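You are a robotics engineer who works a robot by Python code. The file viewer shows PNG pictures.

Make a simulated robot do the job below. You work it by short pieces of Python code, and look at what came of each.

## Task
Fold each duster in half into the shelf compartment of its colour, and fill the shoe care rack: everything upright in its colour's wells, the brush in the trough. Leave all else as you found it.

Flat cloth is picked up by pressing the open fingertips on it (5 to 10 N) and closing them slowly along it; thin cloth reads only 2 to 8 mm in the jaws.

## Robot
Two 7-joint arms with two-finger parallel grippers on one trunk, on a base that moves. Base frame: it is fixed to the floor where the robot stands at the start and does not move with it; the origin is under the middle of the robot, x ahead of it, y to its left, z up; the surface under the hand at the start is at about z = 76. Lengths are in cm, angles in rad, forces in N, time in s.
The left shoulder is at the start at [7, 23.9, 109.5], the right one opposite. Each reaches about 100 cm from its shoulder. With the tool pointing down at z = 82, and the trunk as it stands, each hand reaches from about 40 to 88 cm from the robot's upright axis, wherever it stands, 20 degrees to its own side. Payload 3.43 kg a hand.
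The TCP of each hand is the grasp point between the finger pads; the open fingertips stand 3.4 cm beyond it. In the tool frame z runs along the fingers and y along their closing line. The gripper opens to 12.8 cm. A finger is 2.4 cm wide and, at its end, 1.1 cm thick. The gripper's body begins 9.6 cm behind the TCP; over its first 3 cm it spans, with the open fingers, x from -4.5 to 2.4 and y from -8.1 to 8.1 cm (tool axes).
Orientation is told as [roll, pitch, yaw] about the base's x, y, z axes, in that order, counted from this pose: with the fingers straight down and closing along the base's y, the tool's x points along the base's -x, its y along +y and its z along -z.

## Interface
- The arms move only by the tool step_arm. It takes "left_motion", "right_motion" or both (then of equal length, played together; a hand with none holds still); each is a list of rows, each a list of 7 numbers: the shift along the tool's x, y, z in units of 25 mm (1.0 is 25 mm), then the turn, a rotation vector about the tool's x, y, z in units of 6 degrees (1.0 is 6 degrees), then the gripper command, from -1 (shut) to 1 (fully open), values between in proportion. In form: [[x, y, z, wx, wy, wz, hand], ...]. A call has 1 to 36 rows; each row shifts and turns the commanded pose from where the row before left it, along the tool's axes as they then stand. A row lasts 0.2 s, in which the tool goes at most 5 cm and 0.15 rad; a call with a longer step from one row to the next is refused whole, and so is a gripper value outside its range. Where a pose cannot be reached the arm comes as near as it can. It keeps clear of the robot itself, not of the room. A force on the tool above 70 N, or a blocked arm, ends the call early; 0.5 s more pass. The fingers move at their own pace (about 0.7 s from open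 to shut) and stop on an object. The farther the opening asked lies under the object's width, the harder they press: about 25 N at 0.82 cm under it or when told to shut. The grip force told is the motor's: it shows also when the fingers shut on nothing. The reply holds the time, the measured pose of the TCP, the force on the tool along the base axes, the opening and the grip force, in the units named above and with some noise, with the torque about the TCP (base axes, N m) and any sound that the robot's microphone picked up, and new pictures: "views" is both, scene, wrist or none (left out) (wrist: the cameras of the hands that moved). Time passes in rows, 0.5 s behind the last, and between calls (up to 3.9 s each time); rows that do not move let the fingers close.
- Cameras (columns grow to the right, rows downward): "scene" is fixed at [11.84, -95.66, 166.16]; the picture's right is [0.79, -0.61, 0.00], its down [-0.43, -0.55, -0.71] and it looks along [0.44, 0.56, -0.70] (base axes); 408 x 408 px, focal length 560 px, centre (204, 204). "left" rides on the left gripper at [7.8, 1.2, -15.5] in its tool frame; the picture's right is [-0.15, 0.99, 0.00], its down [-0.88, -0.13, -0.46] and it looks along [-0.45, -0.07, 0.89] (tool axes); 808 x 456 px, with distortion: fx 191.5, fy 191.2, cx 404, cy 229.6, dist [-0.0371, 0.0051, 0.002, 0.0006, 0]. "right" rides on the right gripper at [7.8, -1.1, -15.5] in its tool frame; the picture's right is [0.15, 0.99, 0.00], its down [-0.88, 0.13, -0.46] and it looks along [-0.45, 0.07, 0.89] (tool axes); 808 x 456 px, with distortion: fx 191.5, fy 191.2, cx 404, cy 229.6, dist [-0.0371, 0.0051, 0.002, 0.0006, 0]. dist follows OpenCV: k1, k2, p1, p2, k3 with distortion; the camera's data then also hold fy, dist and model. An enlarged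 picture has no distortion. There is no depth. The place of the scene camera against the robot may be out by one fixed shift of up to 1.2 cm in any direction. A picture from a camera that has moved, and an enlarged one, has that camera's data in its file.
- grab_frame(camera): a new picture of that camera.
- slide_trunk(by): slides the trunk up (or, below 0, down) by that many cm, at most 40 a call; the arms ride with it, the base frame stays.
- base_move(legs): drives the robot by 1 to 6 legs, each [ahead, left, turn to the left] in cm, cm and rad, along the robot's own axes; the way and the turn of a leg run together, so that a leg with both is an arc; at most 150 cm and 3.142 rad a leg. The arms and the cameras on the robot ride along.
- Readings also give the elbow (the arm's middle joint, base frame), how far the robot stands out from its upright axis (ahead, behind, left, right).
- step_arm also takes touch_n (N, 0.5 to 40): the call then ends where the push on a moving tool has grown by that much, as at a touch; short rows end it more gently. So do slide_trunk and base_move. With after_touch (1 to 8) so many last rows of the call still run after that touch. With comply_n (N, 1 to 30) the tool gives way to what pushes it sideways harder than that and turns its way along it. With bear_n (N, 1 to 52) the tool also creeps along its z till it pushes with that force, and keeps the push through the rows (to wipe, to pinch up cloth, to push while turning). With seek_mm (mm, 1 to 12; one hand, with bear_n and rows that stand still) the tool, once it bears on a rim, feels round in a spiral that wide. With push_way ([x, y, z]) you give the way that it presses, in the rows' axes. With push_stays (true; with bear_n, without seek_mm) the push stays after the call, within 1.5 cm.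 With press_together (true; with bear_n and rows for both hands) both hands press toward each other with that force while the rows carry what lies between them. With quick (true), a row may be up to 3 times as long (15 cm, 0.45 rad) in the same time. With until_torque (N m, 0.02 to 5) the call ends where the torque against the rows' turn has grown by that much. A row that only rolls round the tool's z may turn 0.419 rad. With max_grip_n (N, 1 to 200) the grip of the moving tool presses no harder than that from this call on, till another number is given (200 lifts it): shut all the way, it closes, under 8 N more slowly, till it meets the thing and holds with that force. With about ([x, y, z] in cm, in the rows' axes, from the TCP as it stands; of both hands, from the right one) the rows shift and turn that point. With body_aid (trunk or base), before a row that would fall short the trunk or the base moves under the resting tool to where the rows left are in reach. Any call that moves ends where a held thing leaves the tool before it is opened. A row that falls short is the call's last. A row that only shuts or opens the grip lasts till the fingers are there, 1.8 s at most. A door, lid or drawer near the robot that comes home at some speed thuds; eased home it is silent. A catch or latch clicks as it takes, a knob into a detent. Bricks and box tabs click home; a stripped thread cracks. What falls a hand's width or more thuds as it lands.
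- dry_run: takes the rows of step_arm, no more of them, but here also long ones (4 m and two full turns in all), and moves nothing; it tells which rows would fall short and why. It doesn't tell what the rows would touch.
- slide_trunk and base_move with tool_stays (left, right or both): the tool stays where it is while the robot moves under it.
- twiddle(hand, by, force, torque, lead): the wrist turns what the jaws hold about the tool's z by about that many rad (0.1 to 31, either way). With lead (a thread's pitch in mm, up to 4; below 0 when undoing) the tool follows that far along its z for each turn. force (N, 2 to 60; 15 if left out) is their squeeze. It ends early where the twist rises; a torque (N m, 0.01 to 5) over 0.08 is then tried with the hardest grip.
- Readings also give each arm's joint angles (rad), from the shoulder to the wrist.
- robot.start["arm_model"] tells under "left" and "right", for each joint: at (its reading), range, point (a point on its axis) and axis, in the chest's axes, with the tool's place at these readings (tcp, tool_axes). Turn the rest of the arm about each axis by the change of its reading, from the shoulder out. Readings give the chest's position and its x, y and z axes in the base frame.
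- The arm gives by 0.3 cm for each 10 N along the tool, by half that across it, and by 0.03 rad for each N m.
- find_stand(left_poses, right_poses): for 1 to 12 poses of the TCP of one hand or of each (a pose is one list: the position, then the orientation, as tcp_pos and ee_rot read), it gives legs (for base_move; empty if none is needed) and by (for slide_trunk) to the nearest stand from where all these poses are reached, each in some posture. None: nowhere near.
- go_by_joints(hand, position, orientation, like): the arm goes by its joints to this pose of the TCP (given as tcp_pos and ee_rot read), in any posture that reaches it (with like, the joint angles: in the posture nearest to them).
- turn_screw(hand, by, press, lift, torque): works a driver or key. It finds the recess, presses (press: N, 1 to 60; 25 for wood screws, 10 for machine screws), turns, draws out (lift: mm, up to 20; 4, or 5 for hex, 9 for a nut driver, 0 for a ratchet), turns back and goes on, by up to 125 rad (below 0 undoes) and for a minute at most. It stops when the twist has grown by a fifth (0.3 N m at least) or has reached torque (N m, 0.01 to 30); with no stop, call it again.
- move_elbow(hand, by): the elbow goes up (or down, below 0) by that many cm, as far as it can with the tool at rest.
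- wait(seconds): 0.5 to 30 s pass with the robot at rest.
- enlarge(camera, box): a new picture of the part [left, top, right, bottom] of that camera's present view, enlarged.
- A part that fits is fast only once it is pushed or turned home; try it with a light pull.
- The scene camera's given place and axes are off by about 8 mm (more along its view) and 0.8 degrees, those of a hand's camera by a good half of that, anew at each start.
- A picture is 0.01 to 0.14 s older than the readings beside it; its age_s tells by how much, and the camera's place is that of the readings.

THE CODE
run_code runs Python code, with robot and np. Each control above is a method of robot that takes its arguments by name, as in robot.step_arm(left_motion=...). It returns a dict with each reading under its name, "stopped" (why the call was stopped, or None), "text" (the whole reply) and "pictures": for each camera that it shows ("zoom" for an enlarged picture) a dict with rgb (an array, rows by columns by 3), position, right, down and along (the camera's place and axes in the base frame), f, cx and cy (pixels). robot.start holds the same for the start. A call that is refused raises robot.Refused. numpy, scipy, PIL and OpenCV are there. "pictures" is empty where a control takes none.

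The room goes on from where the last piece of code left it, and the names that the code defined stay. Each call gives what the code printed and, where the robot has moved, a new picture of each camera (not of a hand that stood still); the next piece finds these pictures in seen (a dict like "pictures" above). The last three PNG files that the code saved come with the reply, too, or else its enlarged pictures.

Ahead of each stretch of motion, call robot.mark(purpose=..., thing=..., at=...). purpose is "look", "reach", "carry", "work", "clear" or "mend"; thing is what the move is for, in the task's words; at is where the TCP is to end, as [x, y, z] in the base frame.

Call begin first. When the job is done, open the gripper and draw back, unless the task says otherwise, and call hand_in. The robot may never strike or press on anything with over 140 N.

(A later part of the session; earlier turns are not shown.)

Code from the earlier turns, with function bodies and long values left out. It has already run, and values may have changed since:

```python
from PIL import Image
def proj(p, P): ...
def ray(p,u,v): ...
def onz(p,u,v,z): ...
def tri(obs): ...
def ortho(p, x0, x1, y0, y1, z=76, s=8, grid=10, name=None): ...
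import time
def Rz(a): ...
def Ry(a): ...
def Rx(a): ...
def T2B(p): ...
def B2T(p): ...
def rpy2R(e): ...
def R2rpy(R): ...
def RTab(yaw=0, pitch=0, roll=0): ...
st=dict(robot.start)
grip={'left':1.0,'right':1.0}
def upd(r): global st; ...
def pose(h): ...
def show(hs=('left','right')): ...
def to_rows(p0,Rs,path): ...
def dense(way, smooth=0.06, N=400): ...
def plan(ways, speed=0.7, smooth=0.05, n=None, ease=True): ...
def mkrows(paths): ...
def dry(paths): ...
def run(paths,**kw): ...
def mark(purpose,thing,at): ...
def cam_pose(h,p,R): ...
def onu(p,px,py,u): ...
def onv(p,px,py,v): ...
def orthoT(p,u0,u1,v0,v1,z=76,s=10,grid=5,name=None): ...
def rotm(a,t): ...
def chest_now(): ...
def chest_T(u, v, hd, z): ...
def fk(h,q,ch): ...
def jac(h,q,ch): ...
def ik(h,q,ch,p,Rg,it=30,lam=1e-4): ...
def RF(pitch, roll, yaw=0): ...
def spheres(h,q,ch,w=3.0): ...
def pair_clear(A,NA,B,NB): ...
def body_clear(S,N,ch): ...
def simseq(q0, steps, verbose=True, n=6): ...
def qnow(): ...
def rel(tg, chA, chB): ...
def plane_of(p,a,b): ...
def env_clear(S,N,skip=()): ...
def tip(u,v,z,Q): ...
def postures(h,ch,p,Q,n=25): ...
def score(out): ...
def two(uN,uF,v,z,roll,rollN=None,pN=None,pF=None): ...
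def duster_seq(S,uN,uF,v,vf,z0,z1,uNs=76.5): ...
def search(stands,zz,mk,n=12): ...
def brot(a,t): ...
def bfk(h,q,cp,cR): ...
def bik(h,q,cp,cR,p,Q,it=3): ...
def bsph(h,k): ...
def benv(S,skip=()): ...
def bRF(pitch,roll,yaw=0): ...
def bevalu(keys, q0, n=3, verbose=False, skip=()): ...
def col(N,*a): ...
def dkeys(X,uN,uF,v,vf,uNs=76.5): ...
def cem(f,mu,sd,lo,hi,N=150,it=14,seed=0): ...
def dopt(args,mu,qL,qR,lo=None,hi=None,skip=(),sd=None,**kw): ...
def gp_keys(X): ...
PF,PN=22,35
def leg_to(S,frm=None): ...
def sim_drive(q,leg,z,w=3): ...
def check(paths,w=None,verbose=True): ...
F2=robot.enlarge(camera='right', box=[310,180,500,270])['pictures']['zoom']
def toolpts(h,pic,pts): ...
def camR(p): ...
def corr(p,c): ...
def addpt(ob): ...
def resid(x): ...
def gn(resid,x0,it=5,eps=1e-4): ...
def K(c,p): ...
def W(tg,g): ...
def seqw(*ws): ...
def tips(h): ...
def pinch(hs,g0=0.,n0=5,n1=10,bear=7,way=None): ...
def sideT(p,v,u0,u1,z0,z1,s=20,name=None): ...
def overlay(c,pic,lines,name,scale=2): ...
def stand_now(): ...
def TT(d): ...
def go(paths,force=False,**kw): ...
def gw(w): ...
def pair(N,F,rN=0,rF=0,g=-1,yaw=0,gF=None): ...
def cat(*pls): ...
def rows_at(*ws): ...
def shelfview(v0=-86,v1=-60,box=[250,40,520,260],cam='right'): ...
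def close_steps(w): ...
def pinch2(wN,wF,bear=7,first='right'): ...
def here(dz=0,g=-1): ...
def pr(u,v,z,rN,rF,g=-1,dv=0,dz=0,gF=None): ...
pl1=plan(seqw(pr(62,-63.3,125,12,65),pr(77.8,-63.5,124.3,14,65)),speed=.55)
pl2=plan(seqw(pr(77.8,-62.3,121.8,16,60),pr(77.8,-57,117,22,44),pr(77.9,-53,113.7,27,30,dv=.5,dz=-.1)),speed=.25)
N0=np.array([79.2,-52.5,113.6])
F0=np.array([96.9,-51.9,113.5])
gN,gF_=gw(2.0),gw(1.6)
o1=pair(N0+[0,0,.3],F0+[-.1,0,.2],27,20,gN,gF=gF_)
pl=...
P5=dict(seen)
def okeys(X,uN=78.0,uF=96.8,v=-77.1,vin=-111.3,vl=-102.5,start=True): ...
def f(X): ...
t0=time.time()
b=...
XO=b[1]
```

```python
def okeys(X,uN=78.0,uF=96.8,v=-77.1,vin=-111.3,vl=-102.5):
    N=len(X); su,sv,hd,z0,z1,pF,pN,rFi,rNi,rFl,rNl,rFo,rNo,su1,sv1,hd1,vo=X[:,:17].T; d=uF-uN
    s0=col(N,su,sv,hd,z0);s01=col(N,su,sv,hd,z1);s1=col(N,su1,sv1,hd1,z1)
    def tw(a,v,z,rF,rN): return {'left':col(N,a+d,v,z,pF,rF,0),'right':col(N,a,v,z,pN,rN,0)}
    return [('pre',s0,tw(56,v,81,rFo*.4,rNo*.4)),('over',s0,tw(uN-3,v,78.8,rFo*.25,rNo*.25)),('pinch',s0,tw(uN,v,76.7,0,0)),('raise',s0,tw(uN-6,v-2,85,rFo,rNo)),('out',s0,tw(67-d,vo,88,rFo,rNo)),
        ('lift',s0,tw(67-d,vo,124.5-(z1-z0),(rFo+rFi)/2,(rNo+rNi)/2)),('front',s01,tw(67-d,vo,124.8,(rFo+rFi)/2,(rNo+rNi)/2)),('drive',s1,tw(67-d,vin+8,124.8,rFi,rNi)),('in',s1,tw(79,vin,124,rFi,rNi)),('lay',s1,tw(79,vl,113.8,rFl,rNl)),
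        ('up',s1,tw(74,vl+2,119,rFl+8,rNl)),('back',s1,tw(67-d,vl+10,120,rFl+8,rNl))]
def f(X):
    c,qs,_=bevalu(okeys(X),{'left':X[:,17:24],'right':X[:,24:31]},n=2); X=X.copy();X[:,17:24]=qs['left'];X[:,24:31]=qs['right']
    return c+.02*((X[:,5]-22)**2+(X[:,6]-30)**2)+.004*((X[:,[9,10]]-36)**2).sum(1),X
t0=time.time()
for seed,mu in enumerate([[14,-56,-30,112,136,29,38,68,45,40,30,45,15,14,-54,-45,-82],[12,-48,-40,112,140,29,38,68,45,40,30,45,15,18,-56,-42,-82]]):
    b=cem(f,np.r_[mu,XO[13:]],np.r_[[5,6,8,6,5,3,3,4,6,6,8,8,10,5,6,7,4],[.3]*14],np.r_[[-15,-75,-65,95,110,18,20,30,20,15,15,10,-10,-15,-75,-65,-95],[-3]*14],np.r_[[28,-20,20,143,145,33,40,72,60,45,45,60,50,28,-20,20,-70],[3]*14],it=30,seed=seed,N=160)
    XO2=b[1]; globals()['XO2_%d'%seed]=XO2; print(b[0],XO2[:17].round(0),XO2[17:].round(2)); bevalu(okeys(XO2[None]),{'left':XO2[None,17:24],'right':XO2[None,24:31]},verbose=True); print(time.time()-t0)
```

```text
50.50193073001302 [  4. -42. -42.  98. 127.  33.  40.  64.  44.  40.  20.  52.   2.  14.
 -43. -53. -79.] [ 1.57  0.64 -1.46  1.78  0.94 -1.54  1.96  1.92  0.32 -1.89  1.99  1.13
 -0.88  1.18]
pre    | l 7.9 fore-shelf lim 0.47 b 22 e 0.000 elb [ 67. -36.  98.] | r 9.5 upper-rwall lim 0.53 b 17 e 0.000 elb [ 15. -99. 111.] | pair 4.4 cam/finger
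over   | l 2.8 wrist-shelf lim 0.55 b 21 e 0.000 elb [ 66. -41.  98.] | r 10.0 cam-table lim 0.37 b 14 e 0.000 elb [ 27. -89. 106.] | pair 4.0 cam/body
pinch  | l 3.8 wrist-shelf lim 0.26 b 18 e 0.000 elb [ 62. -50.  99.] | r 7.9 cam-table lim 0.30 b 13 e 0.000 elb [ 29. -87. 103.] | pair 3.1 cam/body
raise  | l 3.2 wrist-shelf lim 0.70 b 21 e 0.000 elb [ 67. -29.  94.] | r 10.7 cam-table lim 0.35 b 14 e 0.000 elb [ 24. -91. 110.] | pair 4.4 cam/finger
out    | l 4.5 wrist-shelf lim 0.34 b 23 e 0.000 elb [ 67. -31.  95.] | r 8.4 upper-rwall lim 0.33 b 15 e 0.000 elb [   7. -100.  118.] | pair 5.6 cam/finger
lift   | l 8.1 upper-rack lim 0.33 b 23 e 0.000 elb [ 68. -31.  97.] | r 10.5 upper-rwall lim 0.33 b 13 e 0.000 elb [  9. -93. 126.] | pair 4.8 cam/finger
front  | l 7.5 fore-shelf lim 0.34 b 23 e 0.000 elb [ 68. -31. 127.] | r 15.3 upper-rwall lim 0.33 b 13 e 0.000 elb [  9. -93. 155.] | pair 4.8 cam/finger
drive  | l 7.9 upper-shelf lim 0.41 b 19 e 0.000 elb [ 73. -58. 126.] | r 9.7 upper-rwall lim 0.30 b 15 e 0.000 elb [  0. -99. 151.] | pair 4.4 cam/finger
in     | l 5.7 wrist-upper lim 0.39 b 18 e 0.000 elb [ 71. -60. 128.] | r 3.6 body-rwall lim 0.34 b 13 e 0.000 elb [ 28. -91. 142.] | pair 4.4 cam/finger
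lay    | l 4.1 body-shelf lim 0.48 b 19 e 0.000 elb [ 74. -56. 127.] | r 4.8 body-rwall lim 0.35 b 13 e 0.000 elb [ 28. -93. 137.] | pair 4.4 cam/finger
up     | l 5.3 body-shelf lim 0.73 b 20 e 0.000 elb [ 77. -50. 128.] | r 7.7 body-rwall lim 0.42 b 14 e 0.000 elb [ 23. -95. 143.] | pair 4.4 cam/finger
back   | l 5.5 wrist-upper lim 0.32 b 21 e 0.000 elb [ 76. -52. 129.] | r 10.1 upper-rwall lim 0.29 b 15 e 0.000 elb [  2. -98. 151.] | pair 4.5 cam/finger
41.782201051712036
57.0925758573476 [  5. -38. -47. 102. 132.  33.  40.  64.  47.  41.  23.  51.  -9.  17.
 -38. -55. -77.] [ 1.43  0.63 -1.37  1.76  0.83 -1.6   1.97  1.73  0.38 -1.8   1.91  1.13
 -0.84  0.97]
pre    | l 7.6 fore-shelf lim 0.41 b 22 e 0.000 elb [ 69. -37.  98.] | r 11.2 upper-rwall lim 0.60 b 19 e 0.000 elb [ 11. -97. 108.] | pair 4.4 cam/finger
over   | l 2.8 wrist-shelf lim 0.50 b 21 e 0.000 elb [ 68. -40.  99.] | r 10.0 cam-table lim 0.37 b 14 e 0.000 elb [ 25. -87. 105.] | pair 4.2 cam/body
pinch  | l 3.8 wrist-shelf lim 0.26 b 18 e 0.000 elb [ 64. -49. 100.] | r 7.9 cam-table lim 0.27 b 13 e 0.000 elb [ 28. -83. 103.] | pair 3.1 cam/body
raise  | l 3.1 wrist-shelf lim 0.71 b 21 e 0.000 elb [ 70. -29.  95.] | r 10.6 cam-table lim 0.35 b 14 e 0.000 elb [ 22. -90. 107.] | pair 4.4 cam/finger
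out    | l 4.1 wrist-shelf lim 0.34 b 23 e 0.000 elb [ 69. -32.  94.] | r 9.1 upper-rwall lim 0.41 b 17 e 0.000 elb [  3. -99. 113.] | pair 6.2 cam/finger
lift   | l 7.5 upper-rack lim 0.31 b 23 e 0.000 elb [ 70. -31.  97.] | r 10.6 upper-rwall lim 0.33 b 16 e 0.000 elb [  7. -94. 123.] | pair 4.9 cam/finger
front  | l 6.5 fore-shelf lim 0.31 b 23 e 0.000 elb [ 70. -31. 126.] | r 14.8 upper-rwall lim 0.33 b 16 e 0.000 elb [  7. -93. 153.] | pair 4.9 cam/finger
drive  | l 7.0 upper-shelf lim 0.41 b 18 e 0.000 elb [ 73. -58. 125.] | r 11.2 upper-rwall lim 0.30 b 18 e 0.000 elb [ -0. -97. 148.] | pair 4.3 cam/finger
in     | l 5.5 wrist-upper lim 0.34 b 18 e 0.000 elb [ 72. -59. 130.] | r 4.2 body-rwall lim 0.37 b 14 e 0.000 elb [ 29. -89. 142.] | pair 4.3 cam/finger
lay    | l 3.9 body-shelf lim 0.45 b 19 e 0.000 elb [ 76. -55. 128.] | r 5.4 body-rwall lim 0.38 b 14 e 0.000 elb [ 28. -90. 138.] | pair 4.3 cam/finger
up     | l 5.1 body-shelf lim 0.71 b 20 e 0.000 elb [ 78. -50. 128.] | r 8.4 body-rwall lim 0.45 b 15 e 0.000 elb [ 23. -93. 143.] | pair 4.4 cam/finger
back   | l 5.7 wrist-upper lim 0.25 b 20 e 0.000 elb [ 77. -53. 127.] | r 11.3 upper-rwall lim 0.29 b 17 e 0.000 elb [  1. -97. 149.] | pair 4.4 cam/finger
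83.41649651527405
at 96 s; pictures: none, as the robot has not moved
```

```python
PF,PN=31,39; D=18.8
def chain(SA,zA,SB,zB,v=-77.1,uN=78,vin=-111.3,vl=-102.5):
    c0=chest_now(); c0l=(np.r_[c0[0][:2],zA],c0[1]); cA=chest_T(*SA,zA); cA2=chest_T(*SA,zB); cB=chest_T(*SB,zB); dz=c0[0][2]-zA
    pre=rel(TT(pr(52,-74,86,0,12)),c0,cA)
    s=[('hold',c0,{h:pose(h) for h in('left','right')}),('back',c0,TT(pr(51,-54,118,12,38))),('pre',c0,pre),('trunk',c0l,None),('turn',cA,None),('low',cA,TT(pr(62,v,80,0,14))),('over',cA,TT(pr(uN-2,v,78.6,0,8))),('pinch',cA,TT(pr(uN,v,76.7,0,0))),
       ('raise',cA,TT(pr(uN-6,v-1,85,5,50))),('out',cA,TT(pr(49,v-1,88.5,8,50))),('lift',cA,TT(pr(47,v-2,124.8-(zB-zA),22,58))),('trunk',cA2,None),('drive',cB,None),('front',cB,TT(pr(55,vin+5,124.8,42,64))),('in',cB,TT(pr(79,vin,124,46,64))),('lay',cB,TT(pr(79,vl,113.8,26,40))),
       ('up',cB,TT(pr(74,vl+2,119,24,48))),('back',cB,TT(pr(49,vl+10,120,22,48)))]
    return s
simseq(qnow(),chain((5,-41,-44),101,(15,-42,-53),129),n=5,verbose=2);
```

```text
hold     env (6.5, 'l:finger-rail') pair (4.3, 'cam/body') body 12 lim 0.18 err 0.000
      l [ 1.67  0.93 -1.41  1.54  1.5  -1.07  1.31] elb [ 64.  -7. 130.]
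      r [ 1.89 -0.21 -1.59  1.39  1.19 -1.53  0.98] elb [ 39. -71. 140.]
back     env (8.6, 'l:wrist-upper') pair (4.3, 'cam/body') body 11 lim 0.23 err 0.000
      l [ 1.74  0.92 -1.47  2.29  1.05 -1.32  2.15] elb [ 64.  -7. 132.]
      r [ 1.91  0.09 -1.47  2.29  1.25 -1.69  1.59] elb [ 34. -83. 142.]
pre      env (8.2, 'l:body-shelf') pair (4.1, 'cam/body') body 14 lim 0.24 err 0.000
      l [ 1.77  0.62 -1.64  1.86  1.16 -1.63  2.04] elb [ 66. -20. 134.]
      r [ 1.66  0.38 -1.5   2.13  1.11 -1.25  1.07] elb [ 28. -94. 131.]
trunk    env (-1.6, 'l:body-shelf') pair (4.1, 'cam/body') body 19 lim 0.38 err 0.000
      l [ 1.77  0.62 -1.64  1.86  1.16 -1.63  2.04] elb [ 66. -20. 108.]
      r [ 1.66  0.38 -1.5   2.13  1.11 -1.25  1.07] elb [ 28. -94. 105.]
turn     env (3.3, 'l:fore-shelf') pair (4.1, 'cam/body') body 19 lim 0.38 err 0.000
      l [ 1.77  0.62 -1.64  1.86  1.16 -1.63  2.04] elb [ 68. -37. 108.]
      r [ 1.66  0.38 -1.5   2.13  1.11 -1.25  1.07] elb [  14. -100.  105.]
low      env (2.6, 'l:fore-shelf') pair (4.1, 'cam/body') body 18 lim 0.42 err 0.000
      l [ 1.66  0.62 -1.67  1.57  1.06 -1.4   1.85] elb [ 68. -38. 104.]
      r [ 1.56  0.26 -1.56  1.78  1.06 -1.1   0.88] elb [ 18. -98. 101.]
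over     env (2.0, 'l:wrist-shelf') pair (3.7, 'cam/body') body 15 lim 0.37 err 0.000
      l [ 1.62  0.49 -1.68  0.96  1.16 -1.25  1.37] elb [ 67. -43. 103.]
      r [ 1.53 -0.04 -1.56  1.19  1.19 -0.97  0.56] elb [ 27. -89. 100.]
pinch    env (3.0, 'l:fore-shelf') pair (3.3, 'cam/body') body 14 lim 0.31 err 0.000
      l [ 1.59  0.34 -1.71  0.66  1.19 -1.27  1.17] elb [ 64. -49. 102.]
      r [ 1.51 -0.09 -1.56  1.07  1.21 -0.93  0.5 ] elb [ 29. -87.  98.]
raise    env (2.8, 'l:wrist-shelf') pair (3.8, 'cam/body') body 15 lim 0.34 err 0.000
      l [ 1.51  0.86 -1.51  1.54  0.88 -0.79  1.97] elb [ 69. -27.  99.]
      r [ 1.65  0.05 -1.55  1.38  1.18 -1.08  0.65] elb [ 25. -92. 105.]
out      env (3.4, 'l:wrist-shelf') pair (5.4, 'cam/finger') body 17 lim 0.32 err 0.000
      l [ 1.54  0.79 -1.47  2.17  0.66 -1.35  2.48] elb [ 69. -30. 101.]
      r [ 1.75  0.45 -1.53  2.19  1.13 -1.3   1.02] elb [  11. -101.  109.]
lift     env (7.4, 'r:upper-rwall') pair (5.1, 'cam/body') body 18 lim 0.29 err 0.000
      l [ 1.62  0.77 -1.38  2.21  0.69 -1.38  2.55] elb [ 69. -31. 103.]
      r [ 1.95  0.41 -1.51  2.22  1.21 -1.47  0.97] elb [ 11. -99. 117.]
trunk    env (6.6, 'l:fore-shelf') pair (5.1, 'cam/body') body 18 lim 0.29 err 0.000
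      l [ 1.62  0.77 -1.38  2.21  0.69 -1.38  2.55] elb [ 69. -31. 131.]
      r [ 1.95  0.41 -1.51  2.22  1.21 -1.47  0.97] elb [ 11. -99. 145.]
drive    env (7.1, 'l:fore-upper') pair (5.1, 'cam/body') body 18 lim 0.29 err 0.000
      l [ 1.62  0.77 -1.38  2.21  0.69 -1.38  2.55] elb [ 80. -42. 131.]
      r [ 1.95  0.41 -1.51  2.22  1.21 -1.47  0.97] elb [  11. -100.  145.]
front    env (5.6, 'r:upper-rwall') pair (4.8, 'cam/body') body 19 lim 0.34 err 0.000
      l [ 1.57  0.44 -1.42  1.64  0.49 -1.25  2.58] elb [ 75. -56. 130.]
      r [ 1.87  0.56 -1.67  1.91  0.93 -1.17  0.34] elb [   6. -103.  140.]
in       env (3.5, 'r:finger-rwall') pair (4.8, 'cam/body') body 15 lim 0.39 err 0.000
      l [ 1.59  0.34 -1.43  0.74  0.91 -0.6   1.94] elb [ 72. -59. 130.]
      r [ 1.76 -0.01 -1.68  0.92  1.01 -0.91 -0.03] elb [ 28. -93. 137.]
lay      env (4.3, 'l:body-shelf') pair (4.3, 'cam/body') body 15 lim 0.39 err 0.000
      l [ 1.59  0.46 -1.54  0.93  1.02 -0.93  1.78] elb [ 75. -55. 130.]
      r [ 1.64  0.01 -1.61  1.05  1.13 -0.95  0.12] elb [ 28. -94. 132.]
up       env (5.0, 'l:body-shelf') pair (4.5, 'cam/body') body 16 lim 0.43 err 0.000
      l [ 1.62  0.6  -1.52  1.3   0.87 -0.99  2.07] elb [ 78. -50. 131.]
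      r [ 1.72  0.13 -1.58  1.29  1.16 -1.05  0.23] elb [ 24. -97. 136.]
back     env (4.9, 'r:upper-rwall') pair (4.8, 'cam/body') body 18 lim 0.29 err 0.000
      l [ 1.67  0.56 -1.52  2.06  0.74 -1.57  2.64] elb [ 77. -51. 133.]
      r [ 1.81  0.62 -1.54  2.22  1.12 -1.27  0.65] elb [   4. -103.  138.]
at 96 s; pictures: none, as the robot has not moved
```

```python
def chain(SA,zA,SB,zB,v=-77.1,uN=78,vin=-111.3,vl=-102.5):
    c0=chest_now(); cAh=chest_T(*SA,c0[0][2]); cA=chest_T(*SA,zA); cA2=chest_T(*SA,zB); cB=chest_T(*SB,zB)
    s=[('hold',c0,{h:pose(h) for h in('left','right')}),('back',c0,TT(pr(54,-54,118.5,12,38))),('pre',c0,TT(pr(48.5,-58,114.5,4,22))),('turn',cAh,None),('trunk',cA,None),('low',cA,TT(pr(60,v,80.5,0,16))),('over',cA,TT(pr(uN-2,v,78.6,0,10))),('pinch',cA,TT(pr(uN,v,76.7,0,0))),
       ('raise',cA,TT(pr(uN-6,v-1,85,5,50))),('out',cA,TT(pr(49,v-1,88.5,8,50))),('lift',cA,TT(pr(47,v-2,124.8-(zB-zA),22,58))),('trunk',cA2,None),('drive',cB,None),('front',cB,TT(pr(55,vin+5,124.8,42,64))),('in',cB,TT(pr(79,vin,124,46,64))),('lay',cB,TT(pr(79,vl,113.8,26,40))),
       ('up',cB,TT(pr(74,vl+2,119,24,48))),('back',cB,TT(pr(49,vl+10,120,22,48)))]
    return s
simseq(qnow(),chain((5,-41,-44),97,(15,-42,-53),128),n=6,verbose=1);
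```

```text
hold     env (6.5, 'l:finger-rail') pair (4.3, 'cam/body') body 12 lim 0.18 err 0.000
back     env (8.3, 'l:wrist-upper') pair (4.3, 'cam/body') body 13 lim 0.25 err 0.000
pre      env (11.7, 'l:wrist-upper') pair (4.8, 'cam/body') body 12 lim 0.08 err 0.000
turn     env (10.4, 'l:fore-upper') pair (4.8, 'cam/body') body 12 lim 0.08 err 0.000
trunk    env (5.9, 'l:fore-shelf') pair (4.8, 'cam/body') body 12 lim 0.08 err 0.000
low      env (3.9, 'l:wrist-shelf') pair (4.5, 'cam/body') body 16 lim 0.16 err 0.000
over     env (1.9, 'l:wrist-shelf') pair (3.9, 'cam/body') body 15 lim 0.37 err 0.000
pinch    env (3.1, 'l:wrist-shelf') pair (3.3, 'cam/body') body 15 lim 0.31 err 0.000
raise    env (2.7, 'l:wrist-shelf') pair (3.7, 'cam/body') body 15 lim 0.34 err 0.000
out      env (3.2, 'l:wrist-shelf') pair (5.4, 'cam/finger') body 16 lim 0.35 err 0.000
lift     env (7.7, 'r:upper-rwall') pair (5.1, 'cam/body') body 18 lim 0.30 err 0.000
trunk    env (6.6, 'l:fore-shelf') pair (5.1, 'cam/body') body 18 lim 0.30 err 0.000
drive    env (7.2, 'l:fore-upper') pair (5.1, 'cam/body') body 18 lim 0.30 err 0.000
front    env (5.8, 'r:upper-rwall') pair (4.8, 'cam/body') body 19 lim 0.34 err 0.000
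in       env (3.5, 'r:finger-rwall') pair (4.8, 'cam/body') body 15 lim 0.39 err 0.000
lay      env (4.3, 'l:body-shelf') pair (4.3, 'cam/body') body 15 lim 0.39 err 0.000
up       env (4.9, 'l:body-shelf') pair (4.5, 'cam/body') body 16 lim 0.43 err 0.000
back     env (5.0, 'r:upper-rwall') pair (4.8, 'cam/body') body 18 lim 0.30 err 0.000
at 96 s; pictures: none, as the robot has not moved
```

```python
g6=gw(6.4)
pl=plan(seqw(pr(56,-53,118.7,12,38,gw(4)),pr(50,-58,114.5,4,22,g6)),speed=.65)
mark('reach','orange duster',tip(78,-77.1,77,RF(PN,0))[0]); go(pl)
leg=leg_to((5,-41,-44)); print(leg,sim_drive(qnow(),leg,st['chest position'][2],6.4))
upd(robot.base_move(legs=[leg])); show()
c=chest_now(); q,out=simseq(qnow(),[('hold',c,None),('trunk',(c[0]+[0,0,97.5-c[0][2]],c[1]),None)],n=10)
assert out[-1][1][0]>3
upd(robot.slide_trunk(by=97.5-st['chest position'][2])); show()
```

```text
rows 11 env (7.4, 'finger-rail', 'left', 0) pair (4.3, 'cam/body', 0) lim 0.12 err 0.0002 {'l': [66.0, -17.0, 134.0], 'r': [31.0, -90.0, 137.0]}
t 99.3 stopped: None base [-1.68, -39.07, -0.7] chest z 127.01
  left T [ 66.86 -56.77 116.97] rpy [-25.5 -28.5  12.8] F [-0.9 -0.6  0.2] w 6.44 gf 0.2 elb [ 66. -17. 134.] q [ 1.76  0.69 -1.54  2.16  1.13 -1.52  2.11]
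  right T [ 47.77 -57.62 117.07] rpy [ -4.7 -39.1   3.2] F [ 0.3  0.6 -0.4] w 6.39 gf 0.0 elb [ 31. -90. 136.] q [ 1.8   0.26 -1.48  2.39  1.14 -1.6   1.6 ]
  tips {'l': [68.61, -57.88, 114.27], 'r': [49.92, -57.78, 114.44]}
[1.244144869919651, -1.8640352694965423, -0.24247779607693798] [(10.6, 'fore-upper', 'left', np.float64(1.0)), (10.7, 'fore-upper', 'left', np.float64(0.95)), (10.9, 'fore-upper', 'left', np.float64(0.9))]
t 101.2 stopped: None base [-2.48, -40.78, -0.942] chest z 127.06
  left T [ 60.56 -73.41 116.95] rpy [-25.3 -28.8  -1.3] F [ 0.5 -0.7 -0.1] w 6.44 gf 0.1 elb [ 69. -35. 134.] q [ 1.77  0.69 -1.54  2.16  1.13 -1.53  2.11]
  right T [ 41.84 -69.52 116.98] rpy [ -5.  -38.8 -10.6] F [0.  0.  0.2] w 6.39 gf 0.0 elb [ 17. -97. 137.] q [ 1.8   0.26 -1.48  2.39  1.15 -1.6   1.6 ]
hold     env (10.5, 'l:fore-upper') pair (4.5, 'cam/finger') body 13 lim 0.12 err 0.000
trunk    env (5.8, 'l:fore-shelf') pair (4.5, 'cam/finger') body 13 lim 0.12 err 0.000
t 105.6 stopped: None base [-2.47, -40.77, -0.942] chest z 97.49
  left T [ 60.5  -73.42  87.45] rpy [-25.3 -28.8  -1.3] F [0.6 0.2 0.1] w 6.44 gf 0.0 elb [ 68. -34. 104.] q [ 1.76  0.69 -1.54  2.15  1.13 -1.53  2.1 ]
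  right T [ 41.95 -69.61  87.7 ] rpy [ -5.  -38.8 -10.6] F [0.2 1.1 0.2] w 6.39 gf 0.0 elb [ 17. -97. 107.] q [ 1.8   0.26 -1.48  2.39  1.15 -1.6   1.59]
at 106 s; pictures: scene, right, left
```

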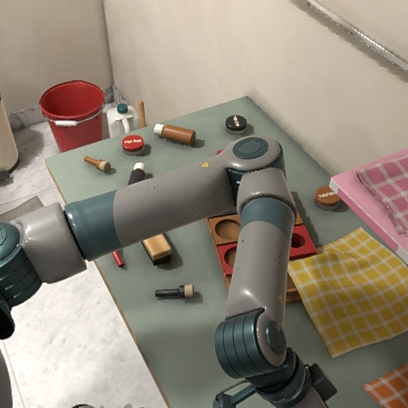

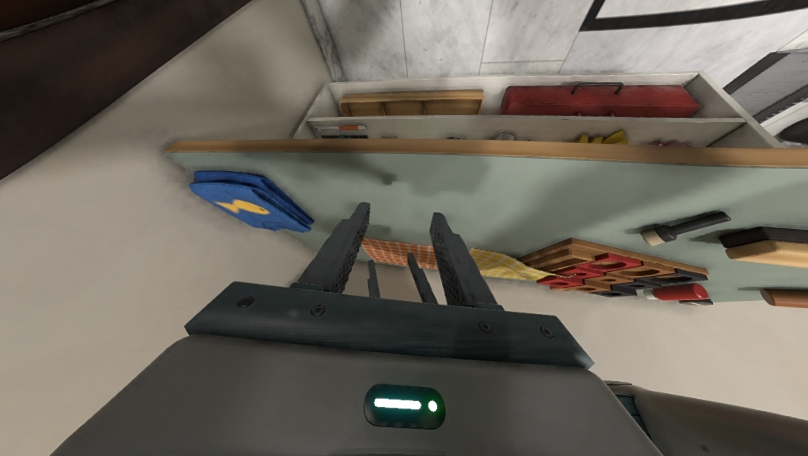

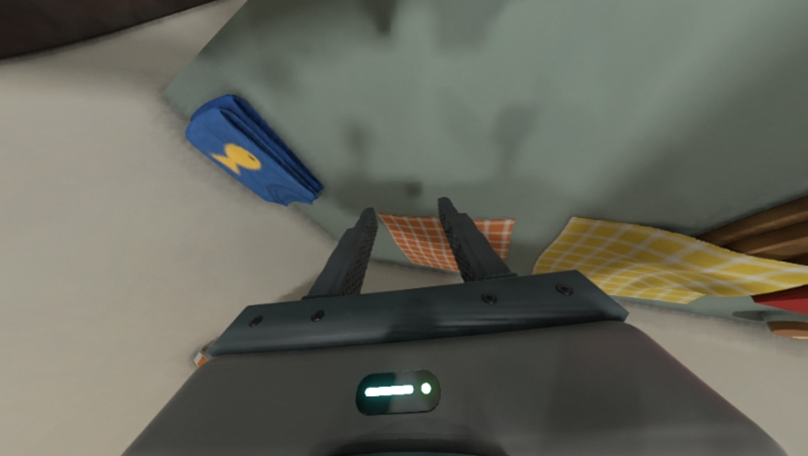

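```python
H2=robot.enlarge(camera='left', box=[360,190,560,300])['pictures']['zoom']
Image.fromarray(np.hstack([orthoT(K('right',P5['right']),70,103,-94,-60,z=76.15,s=18),orthoT(K('left',H2),70,103,-94,-60,z=76.15,s=18),orthoT(K('right',F2),70,103,-94,-60,z=76.15,s=18)])).save('a.png')
Y1=robot.enlarge(camera='right', box=[460,220,720,310])['pictures']['zoom']
Image.fromarray(Y1['rgb']).save('b.png')
```

```text
at 106 s; pictures: a.png, b.png
```

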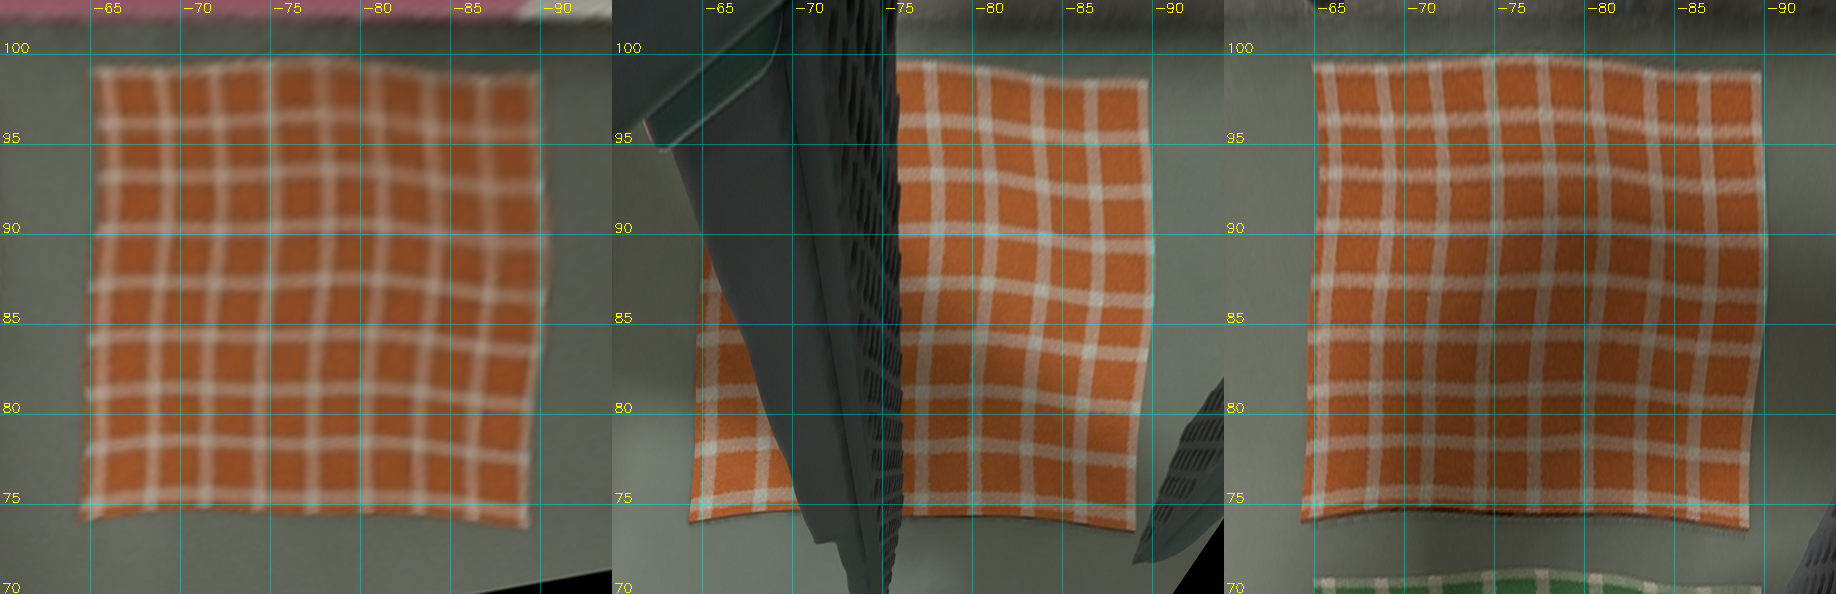

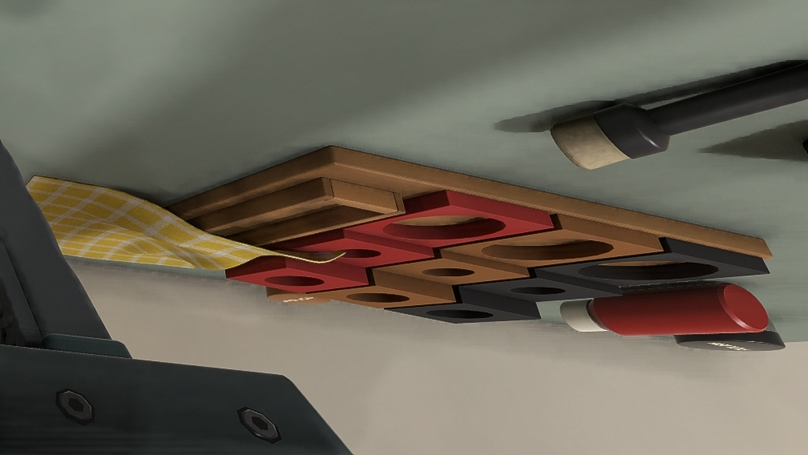

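```python
pl=plan(seqw(pair((55,-75.5,82),(74,-76.8,80.3),0,16,g6),pair((75.5,-76.85,79.2),(94.4,-77.4,78.4),0,8,g6),pair((78.2,-76.85,77.3),(97.0,-77.45,77.1),0,0,g6)),speed=.5,smooth=.03)
print(np.round([B2T(p+3.4*Q[:,2])[2] for p,Q,g in pl['left']],1))
mark('reach','orange duster',pl['right'][-1][0]); go(pl);
```

```text
[84.5 83.9 83.  82.2 81.4 80.6 80.2 79.9 79.7 79.5 79.3 79.1 78.9 78.6
 78.4 77.8 77.3 77.1]
rows 18 env (2.3, 'wrist-shelf', 'left', 10) pair (3.2, 'cam/body', 17) lim 0.15 err 0.0001 {'l': [64.0, -50.0, 100.0], 'r': [29.0, -87.0, 97.0]}
t 109.6 stopped: None base [-2.47, -40.77, -0.942] chest z 97.73
  left T [ 95.35 -77.1   79.93] rpy [  0.2 -30.7   0. ] F [ 0.2 -0.1 -0.1] w 6.44 gf 0.0 elb [ 64. -49. 100.] q [ 1.64  0.35 -1.67  0.67  1.18 -1.33  1.14]
  right T [ 75.96 -76.86  79.87] rpy [ -0.  -38.7  -0.1] F [ 0.1  0.5 -0.5] w 6.39 gf 0.1 elb [ 28. -87.  98.] q [ 1.56 -0.09 -1.53  1.1   1.23 -1.    0.51]
  tips {'l': [97.08, -77.09, 77.01], 'r': [78.09, -76.86, 77.22]}
at 110 s; pictures: scene, right, left
```

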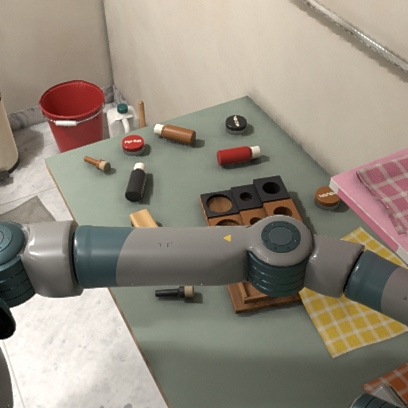

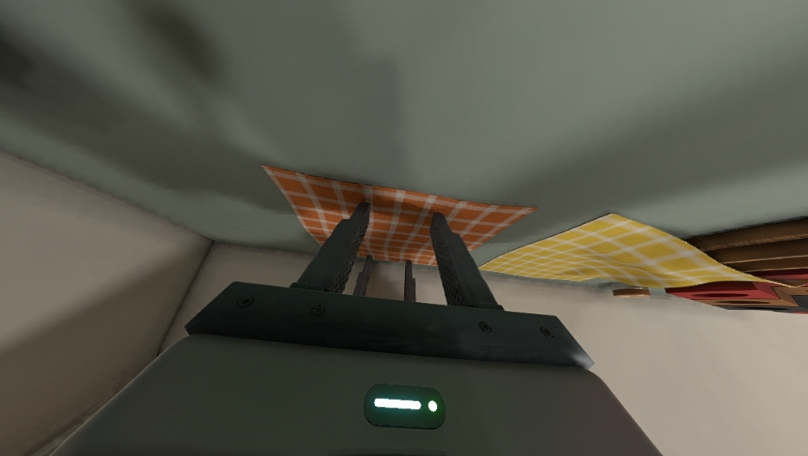

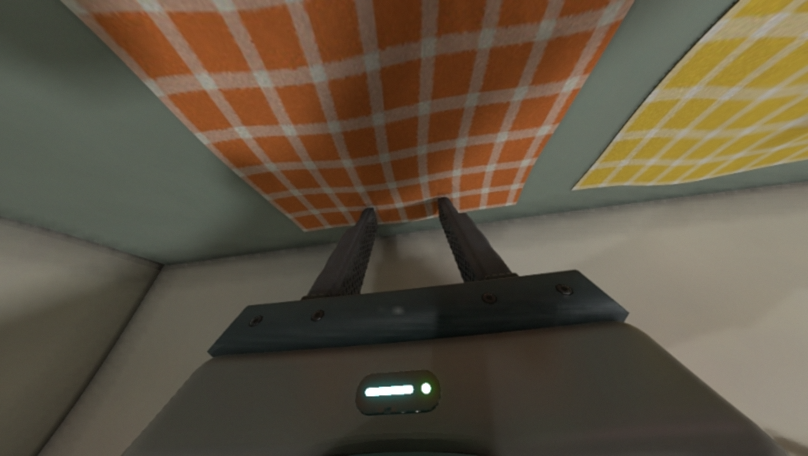

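```python
H1=robot.enlarge(camera='right', box=[250,140,560,300])['pictures']['zoom']
H2=robot.enlarge(camera='left', box=[240,100,580,260])['pictures']['zoom']
Image.fromarray(np.hstack([orthoT(K('right',H1),70,103,-94,-60,z=76.15,s=18),orthoT(K('left',H2),70,103,-94,-60,z=76.15,s=18)])).save('a.png');Image.fromarray(np.clip(H2['rgb']*1.5,0,255).astype(np.uint8)).save('b.png')
```

```text
at 110 s; pictures: a.png, b.png
```

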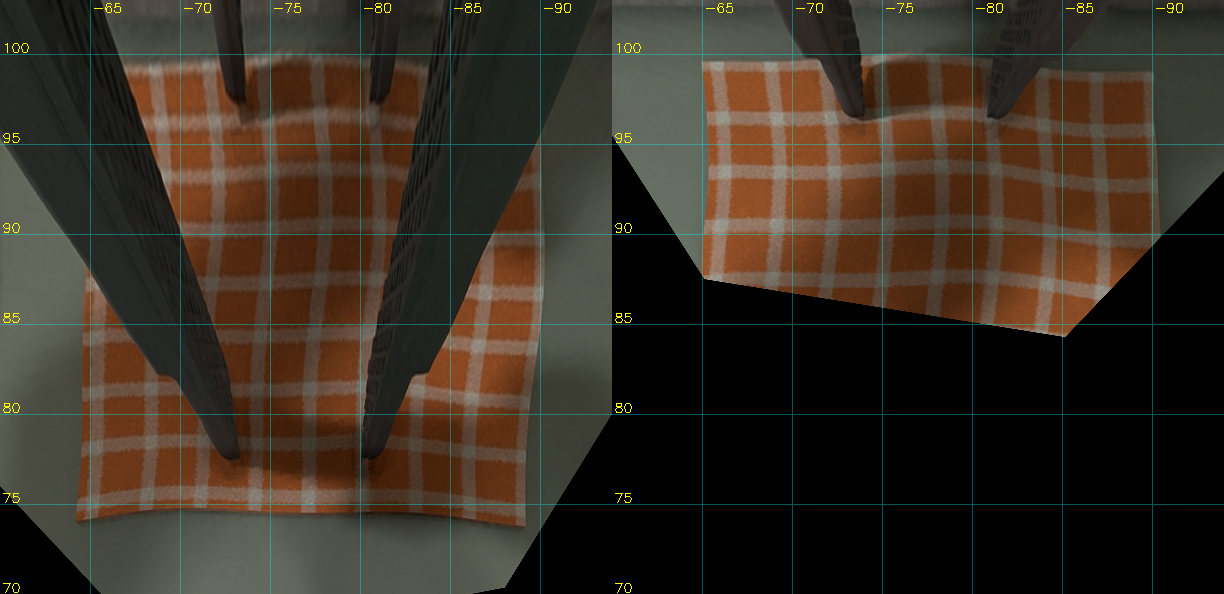

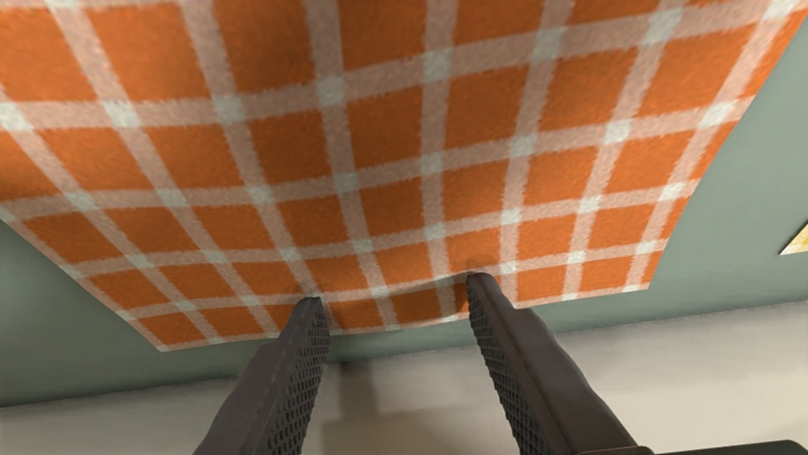

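```python
def pinch2(wN,wF,bear=7,first='right',shift={}):
    w={'right':wN,'left':wF}; other='left' if first=='right' else 'right'
    a=close_steps(w[first]);b=close_steps(w[other])
    G={first:[w[first]]*4+a+[0]*(len(b)+1), other:[w[other]]*(4+len(a))+b+[0]}
    p=np.radians((PN+PF)/2); rows={h:[[0,0,0,0,0,0,float(max(-1,gw(x)))] for x in G[h]] for h in G}
    for h,s in shift.items(): rows[h][0][:3]=(pose(h)[1].T@T2B(s)/2.5).tolist()
    r=upd(robot.step_arm(bear_n=bear,push_way=[float(np.sin(p)),0,float(np.cos(p))],**{h+'_motion':rows[h] for h in G}))
    grip['left']=grip['right']=-1.; show(); return r
def pinchview(u0,u1,v0,v1):
    H1=robot.enlarge(camera='right', box=[260,140,560,300])['pictures']['zoom']
    H2=robot.enlarge(camera='left', box=[220,40,600,270])['pictures']['zoom']
    Image.fromarray(np.hstack([orthoT(K('right',H1),u0,u1,v0,v1,z=76.15,s=18),orthoT(K('left',H2),u0,u1,v0,v1,z=76.15,s=18)])).save('a.png');Image.fromarray(np.clip(H1['rgb']*1.5,0,255).astype(np.uint8)).save('b.png');Image.fromarray(np.clip(H2['rgb']*1.3,0,255).astype(np.uint8)).save('c.png')
mark('work','orange duster',pose('right')[0])
pinch2(6.4,6.4,shift={'left':[0,-.35,0]}); print(tips('left'),tips('right'))
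pinchview(70,103,-94,-60)
```

```text
t 120.0 stopped: None base [-2.47, -40.77, -0.942] chest z 97.63
  left T [ 95.21 -77.68  79.64] rpy [  0.2 -31.2   0.2] F [-1.1  0.5  7.8] w 0.3 gf 25.0 elb [ 64. -49. 100.] q [ 1.63  0.33 -1.66  0.64  1.17 -1.33  1.14]
  right T [ 75.94 -76.53  79.5 ] rpy [  0.2 -39.5  -0.1] F [0.4 4.  7.6] w 0.27 gf 10.3 elb [ 29. -87.  97.] q [ 1.55 -0.09 -1.52  1.1   1.21 -0.98  0.51]
[ 96.97449647 -77.65637281  76.73082932] [ 78.10383573 -76.51709647  76.87562163]
at 120 s; pictures: scene, right, left, a.png, b.png, c.png
```

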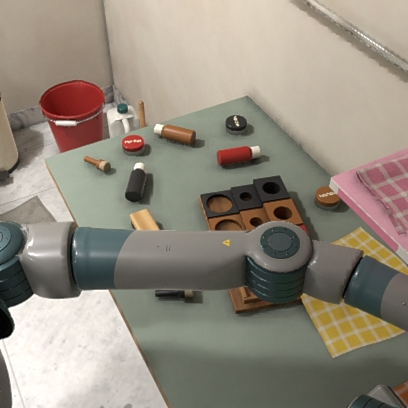

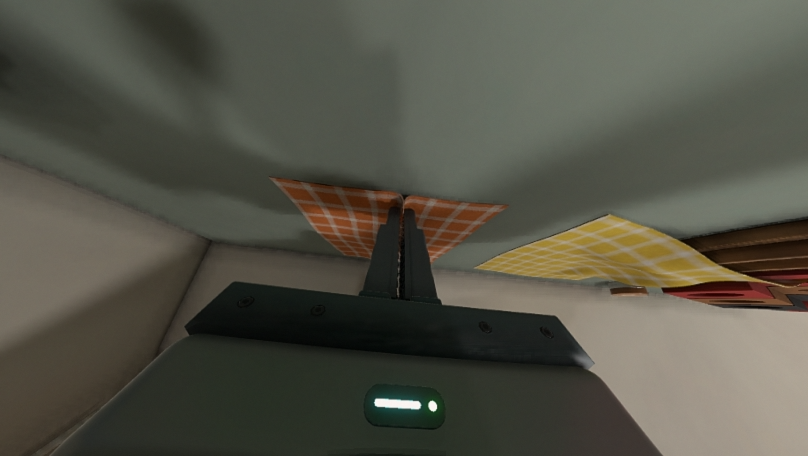

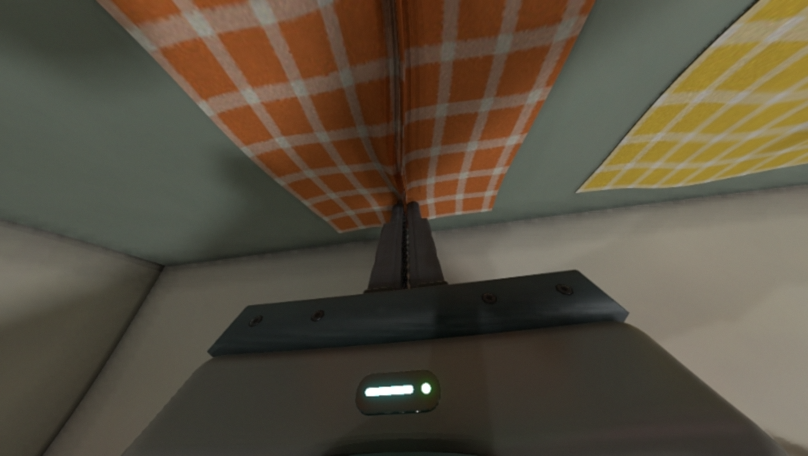

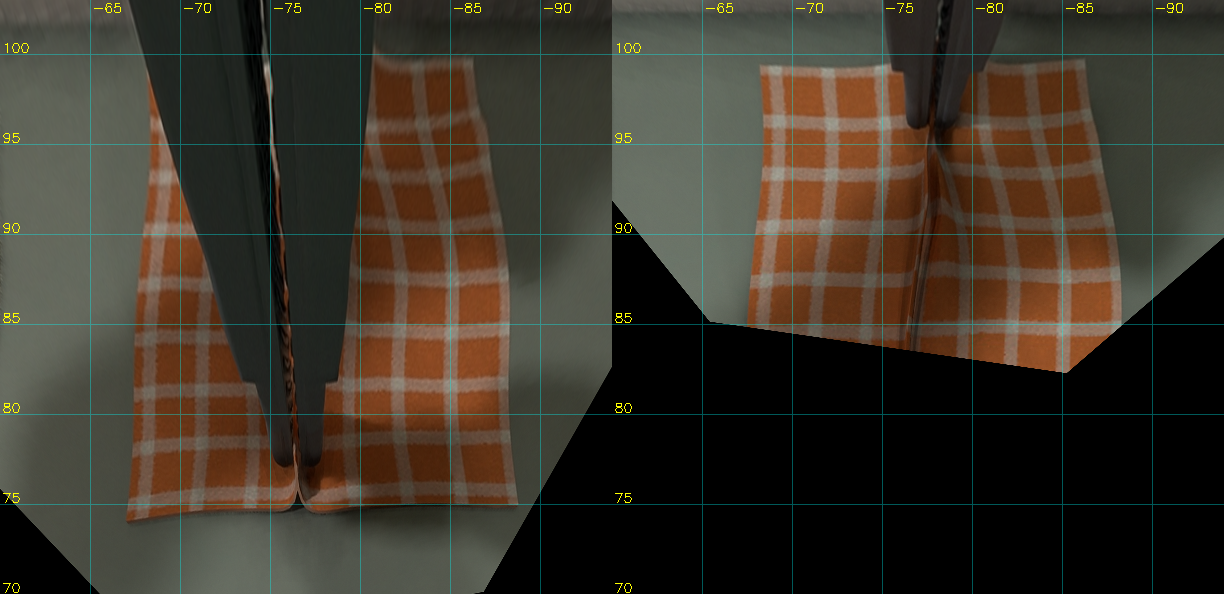

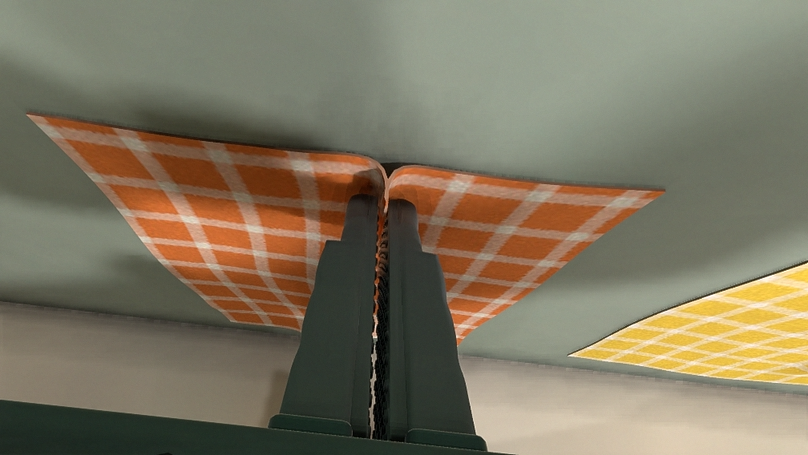

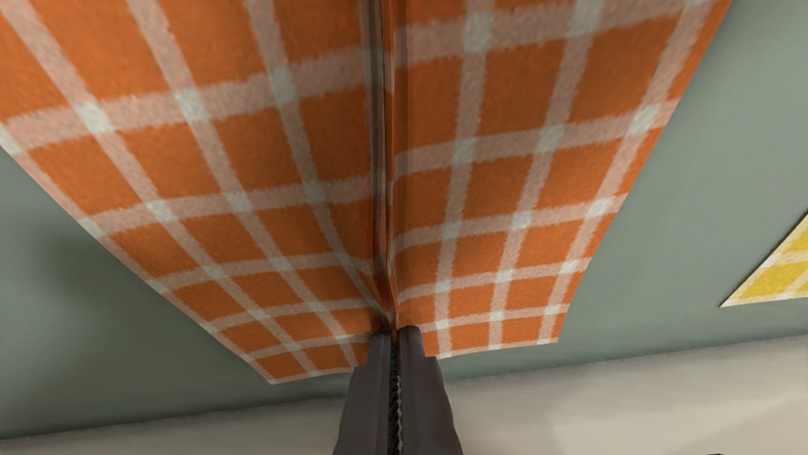

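```python
mark('mend','orange duster',tip(78.2,-77.7,77.2,RF(PN,0))[0])
def one(h,*ws): return {h:list(ws)}
Qn=RF(PN,0)
pl=one('right',(*tip(78.15,-76.6,77.3,Qn),gw(1.2)),(*tip(78.15,-77.1,77.45,Qn),gw(2.6)),(*tip(78.15,-77.7,77.3,Qn),gw(3.8)),(*tip(78.15,-77.7,77.2,Qn),gw(3.8)))
go(pl); pinchview(70,103,-94,-60)
```

```text
rows 4 env (8.7, 'cam-table', 'right', 3) pair (3.1, 'cam/body', 0) lim 0.31 err 0.0001 {'r': [29.0, -87.0, 97.0]}
t 121.1 stopped: None base [-2.47, -40.78, -0.942] chest z 97.58
  right T [ 76.07 -77.92  79.51] rpy [ -0.1 -38.7   0.1] F [-1.2  1.3  2.2] w 3.82 gf 0.0 elb [ 29. -87.  97.] q [ 1.55 -0.09 -1.51  1.07  1.24 -1.    0.46]
  tips {'r': [78.19, -77.92, 76.86]}
at 121 s; pictures: scene, right, a.png, b.png, c.png
```

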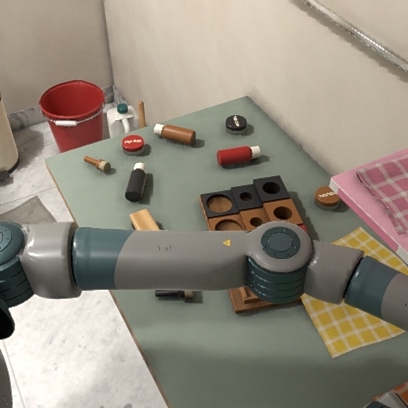

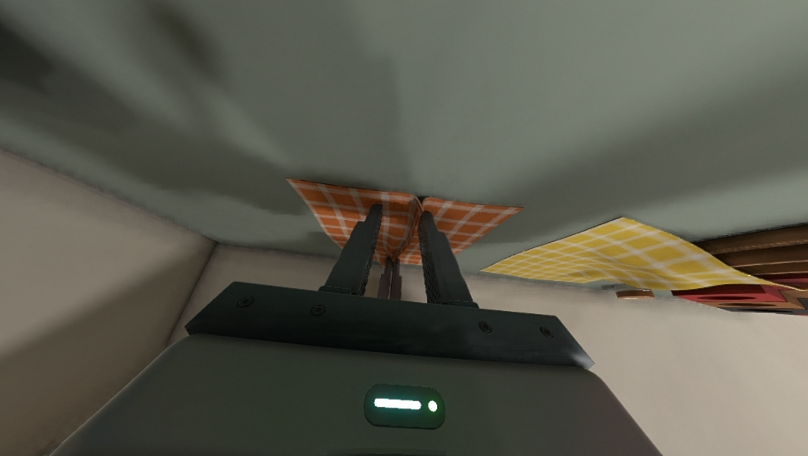

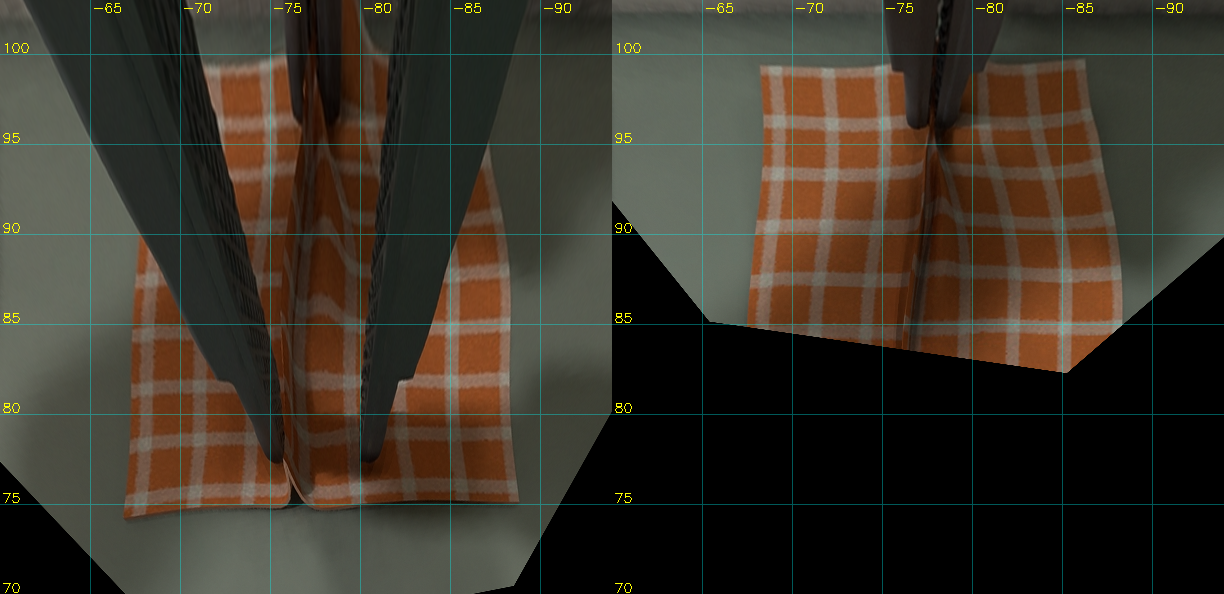

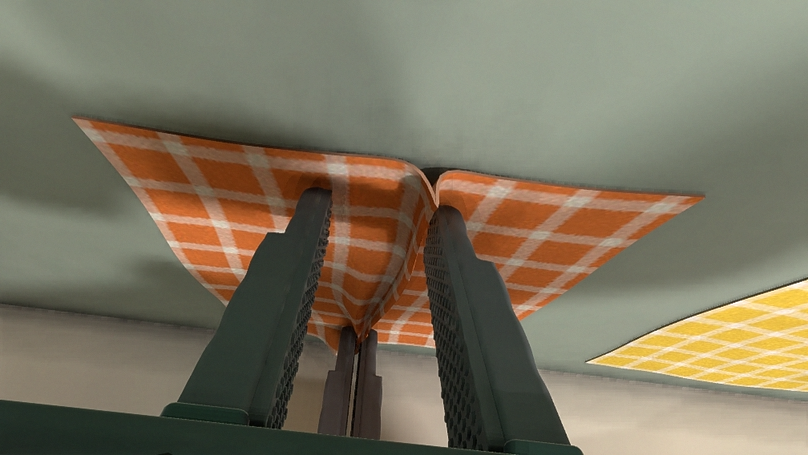

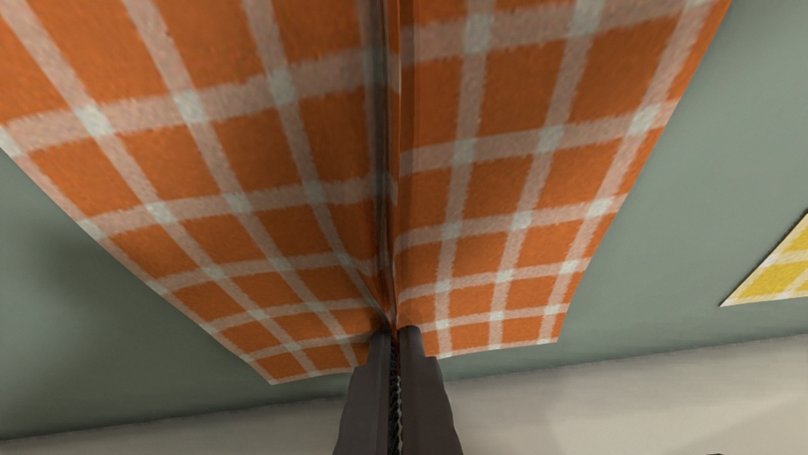

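```python
def pinch1(h,w,pitch,bear=8):
    p=np.radians(pitch); G=[w]*3+close_steps(w)+[0]
    r=upd(robot.step_arm(bear_n=bear,push_way=[float(np.sin(p)),0,float(np.cos(p))],**{h+'_motion':[[0,0,0,0,0,0,float(max(-1,gw(x)))] for x in G]})); grip[h]=-1.; show(); return r
mark('work','orange duster',pose('right')[0])
pinch1('right',3.8,PN); print(tips('left'),tips('right')); pinchview(70,103,-94,-60)
```

```text
t 124.4 stopped: None base [-2.47, -40.77, -0.942] chest z 97.59
  left T [ 95.22 -77.69  79.65] rpy [  0.3 -31.1   0.2] F [-2.   0.7  6.4] w 0.3 gf 25.3 elb [ 64. -49. 100.] q [ 1.63  0.33 -1.66  0.64  1.17 -1.33  1.14]
  right T [ 76.03 -77.96  79.48] rpy [  0.1 -38.8  -0.2] F [-0.4 -0.6  7.8] w 0.31 gf 22.0 elb [ 28. -87.  97.] q [ 1.54 -0.08 -1.5   1.07  1.23 -1.    0.47]
[ 96.97036957 -77.65944164  76.73734487] [ 78.16557302 -77.9654163   76.83198358]
at 124 s; pictures: scene, right, a.png, b.png, c.png
```

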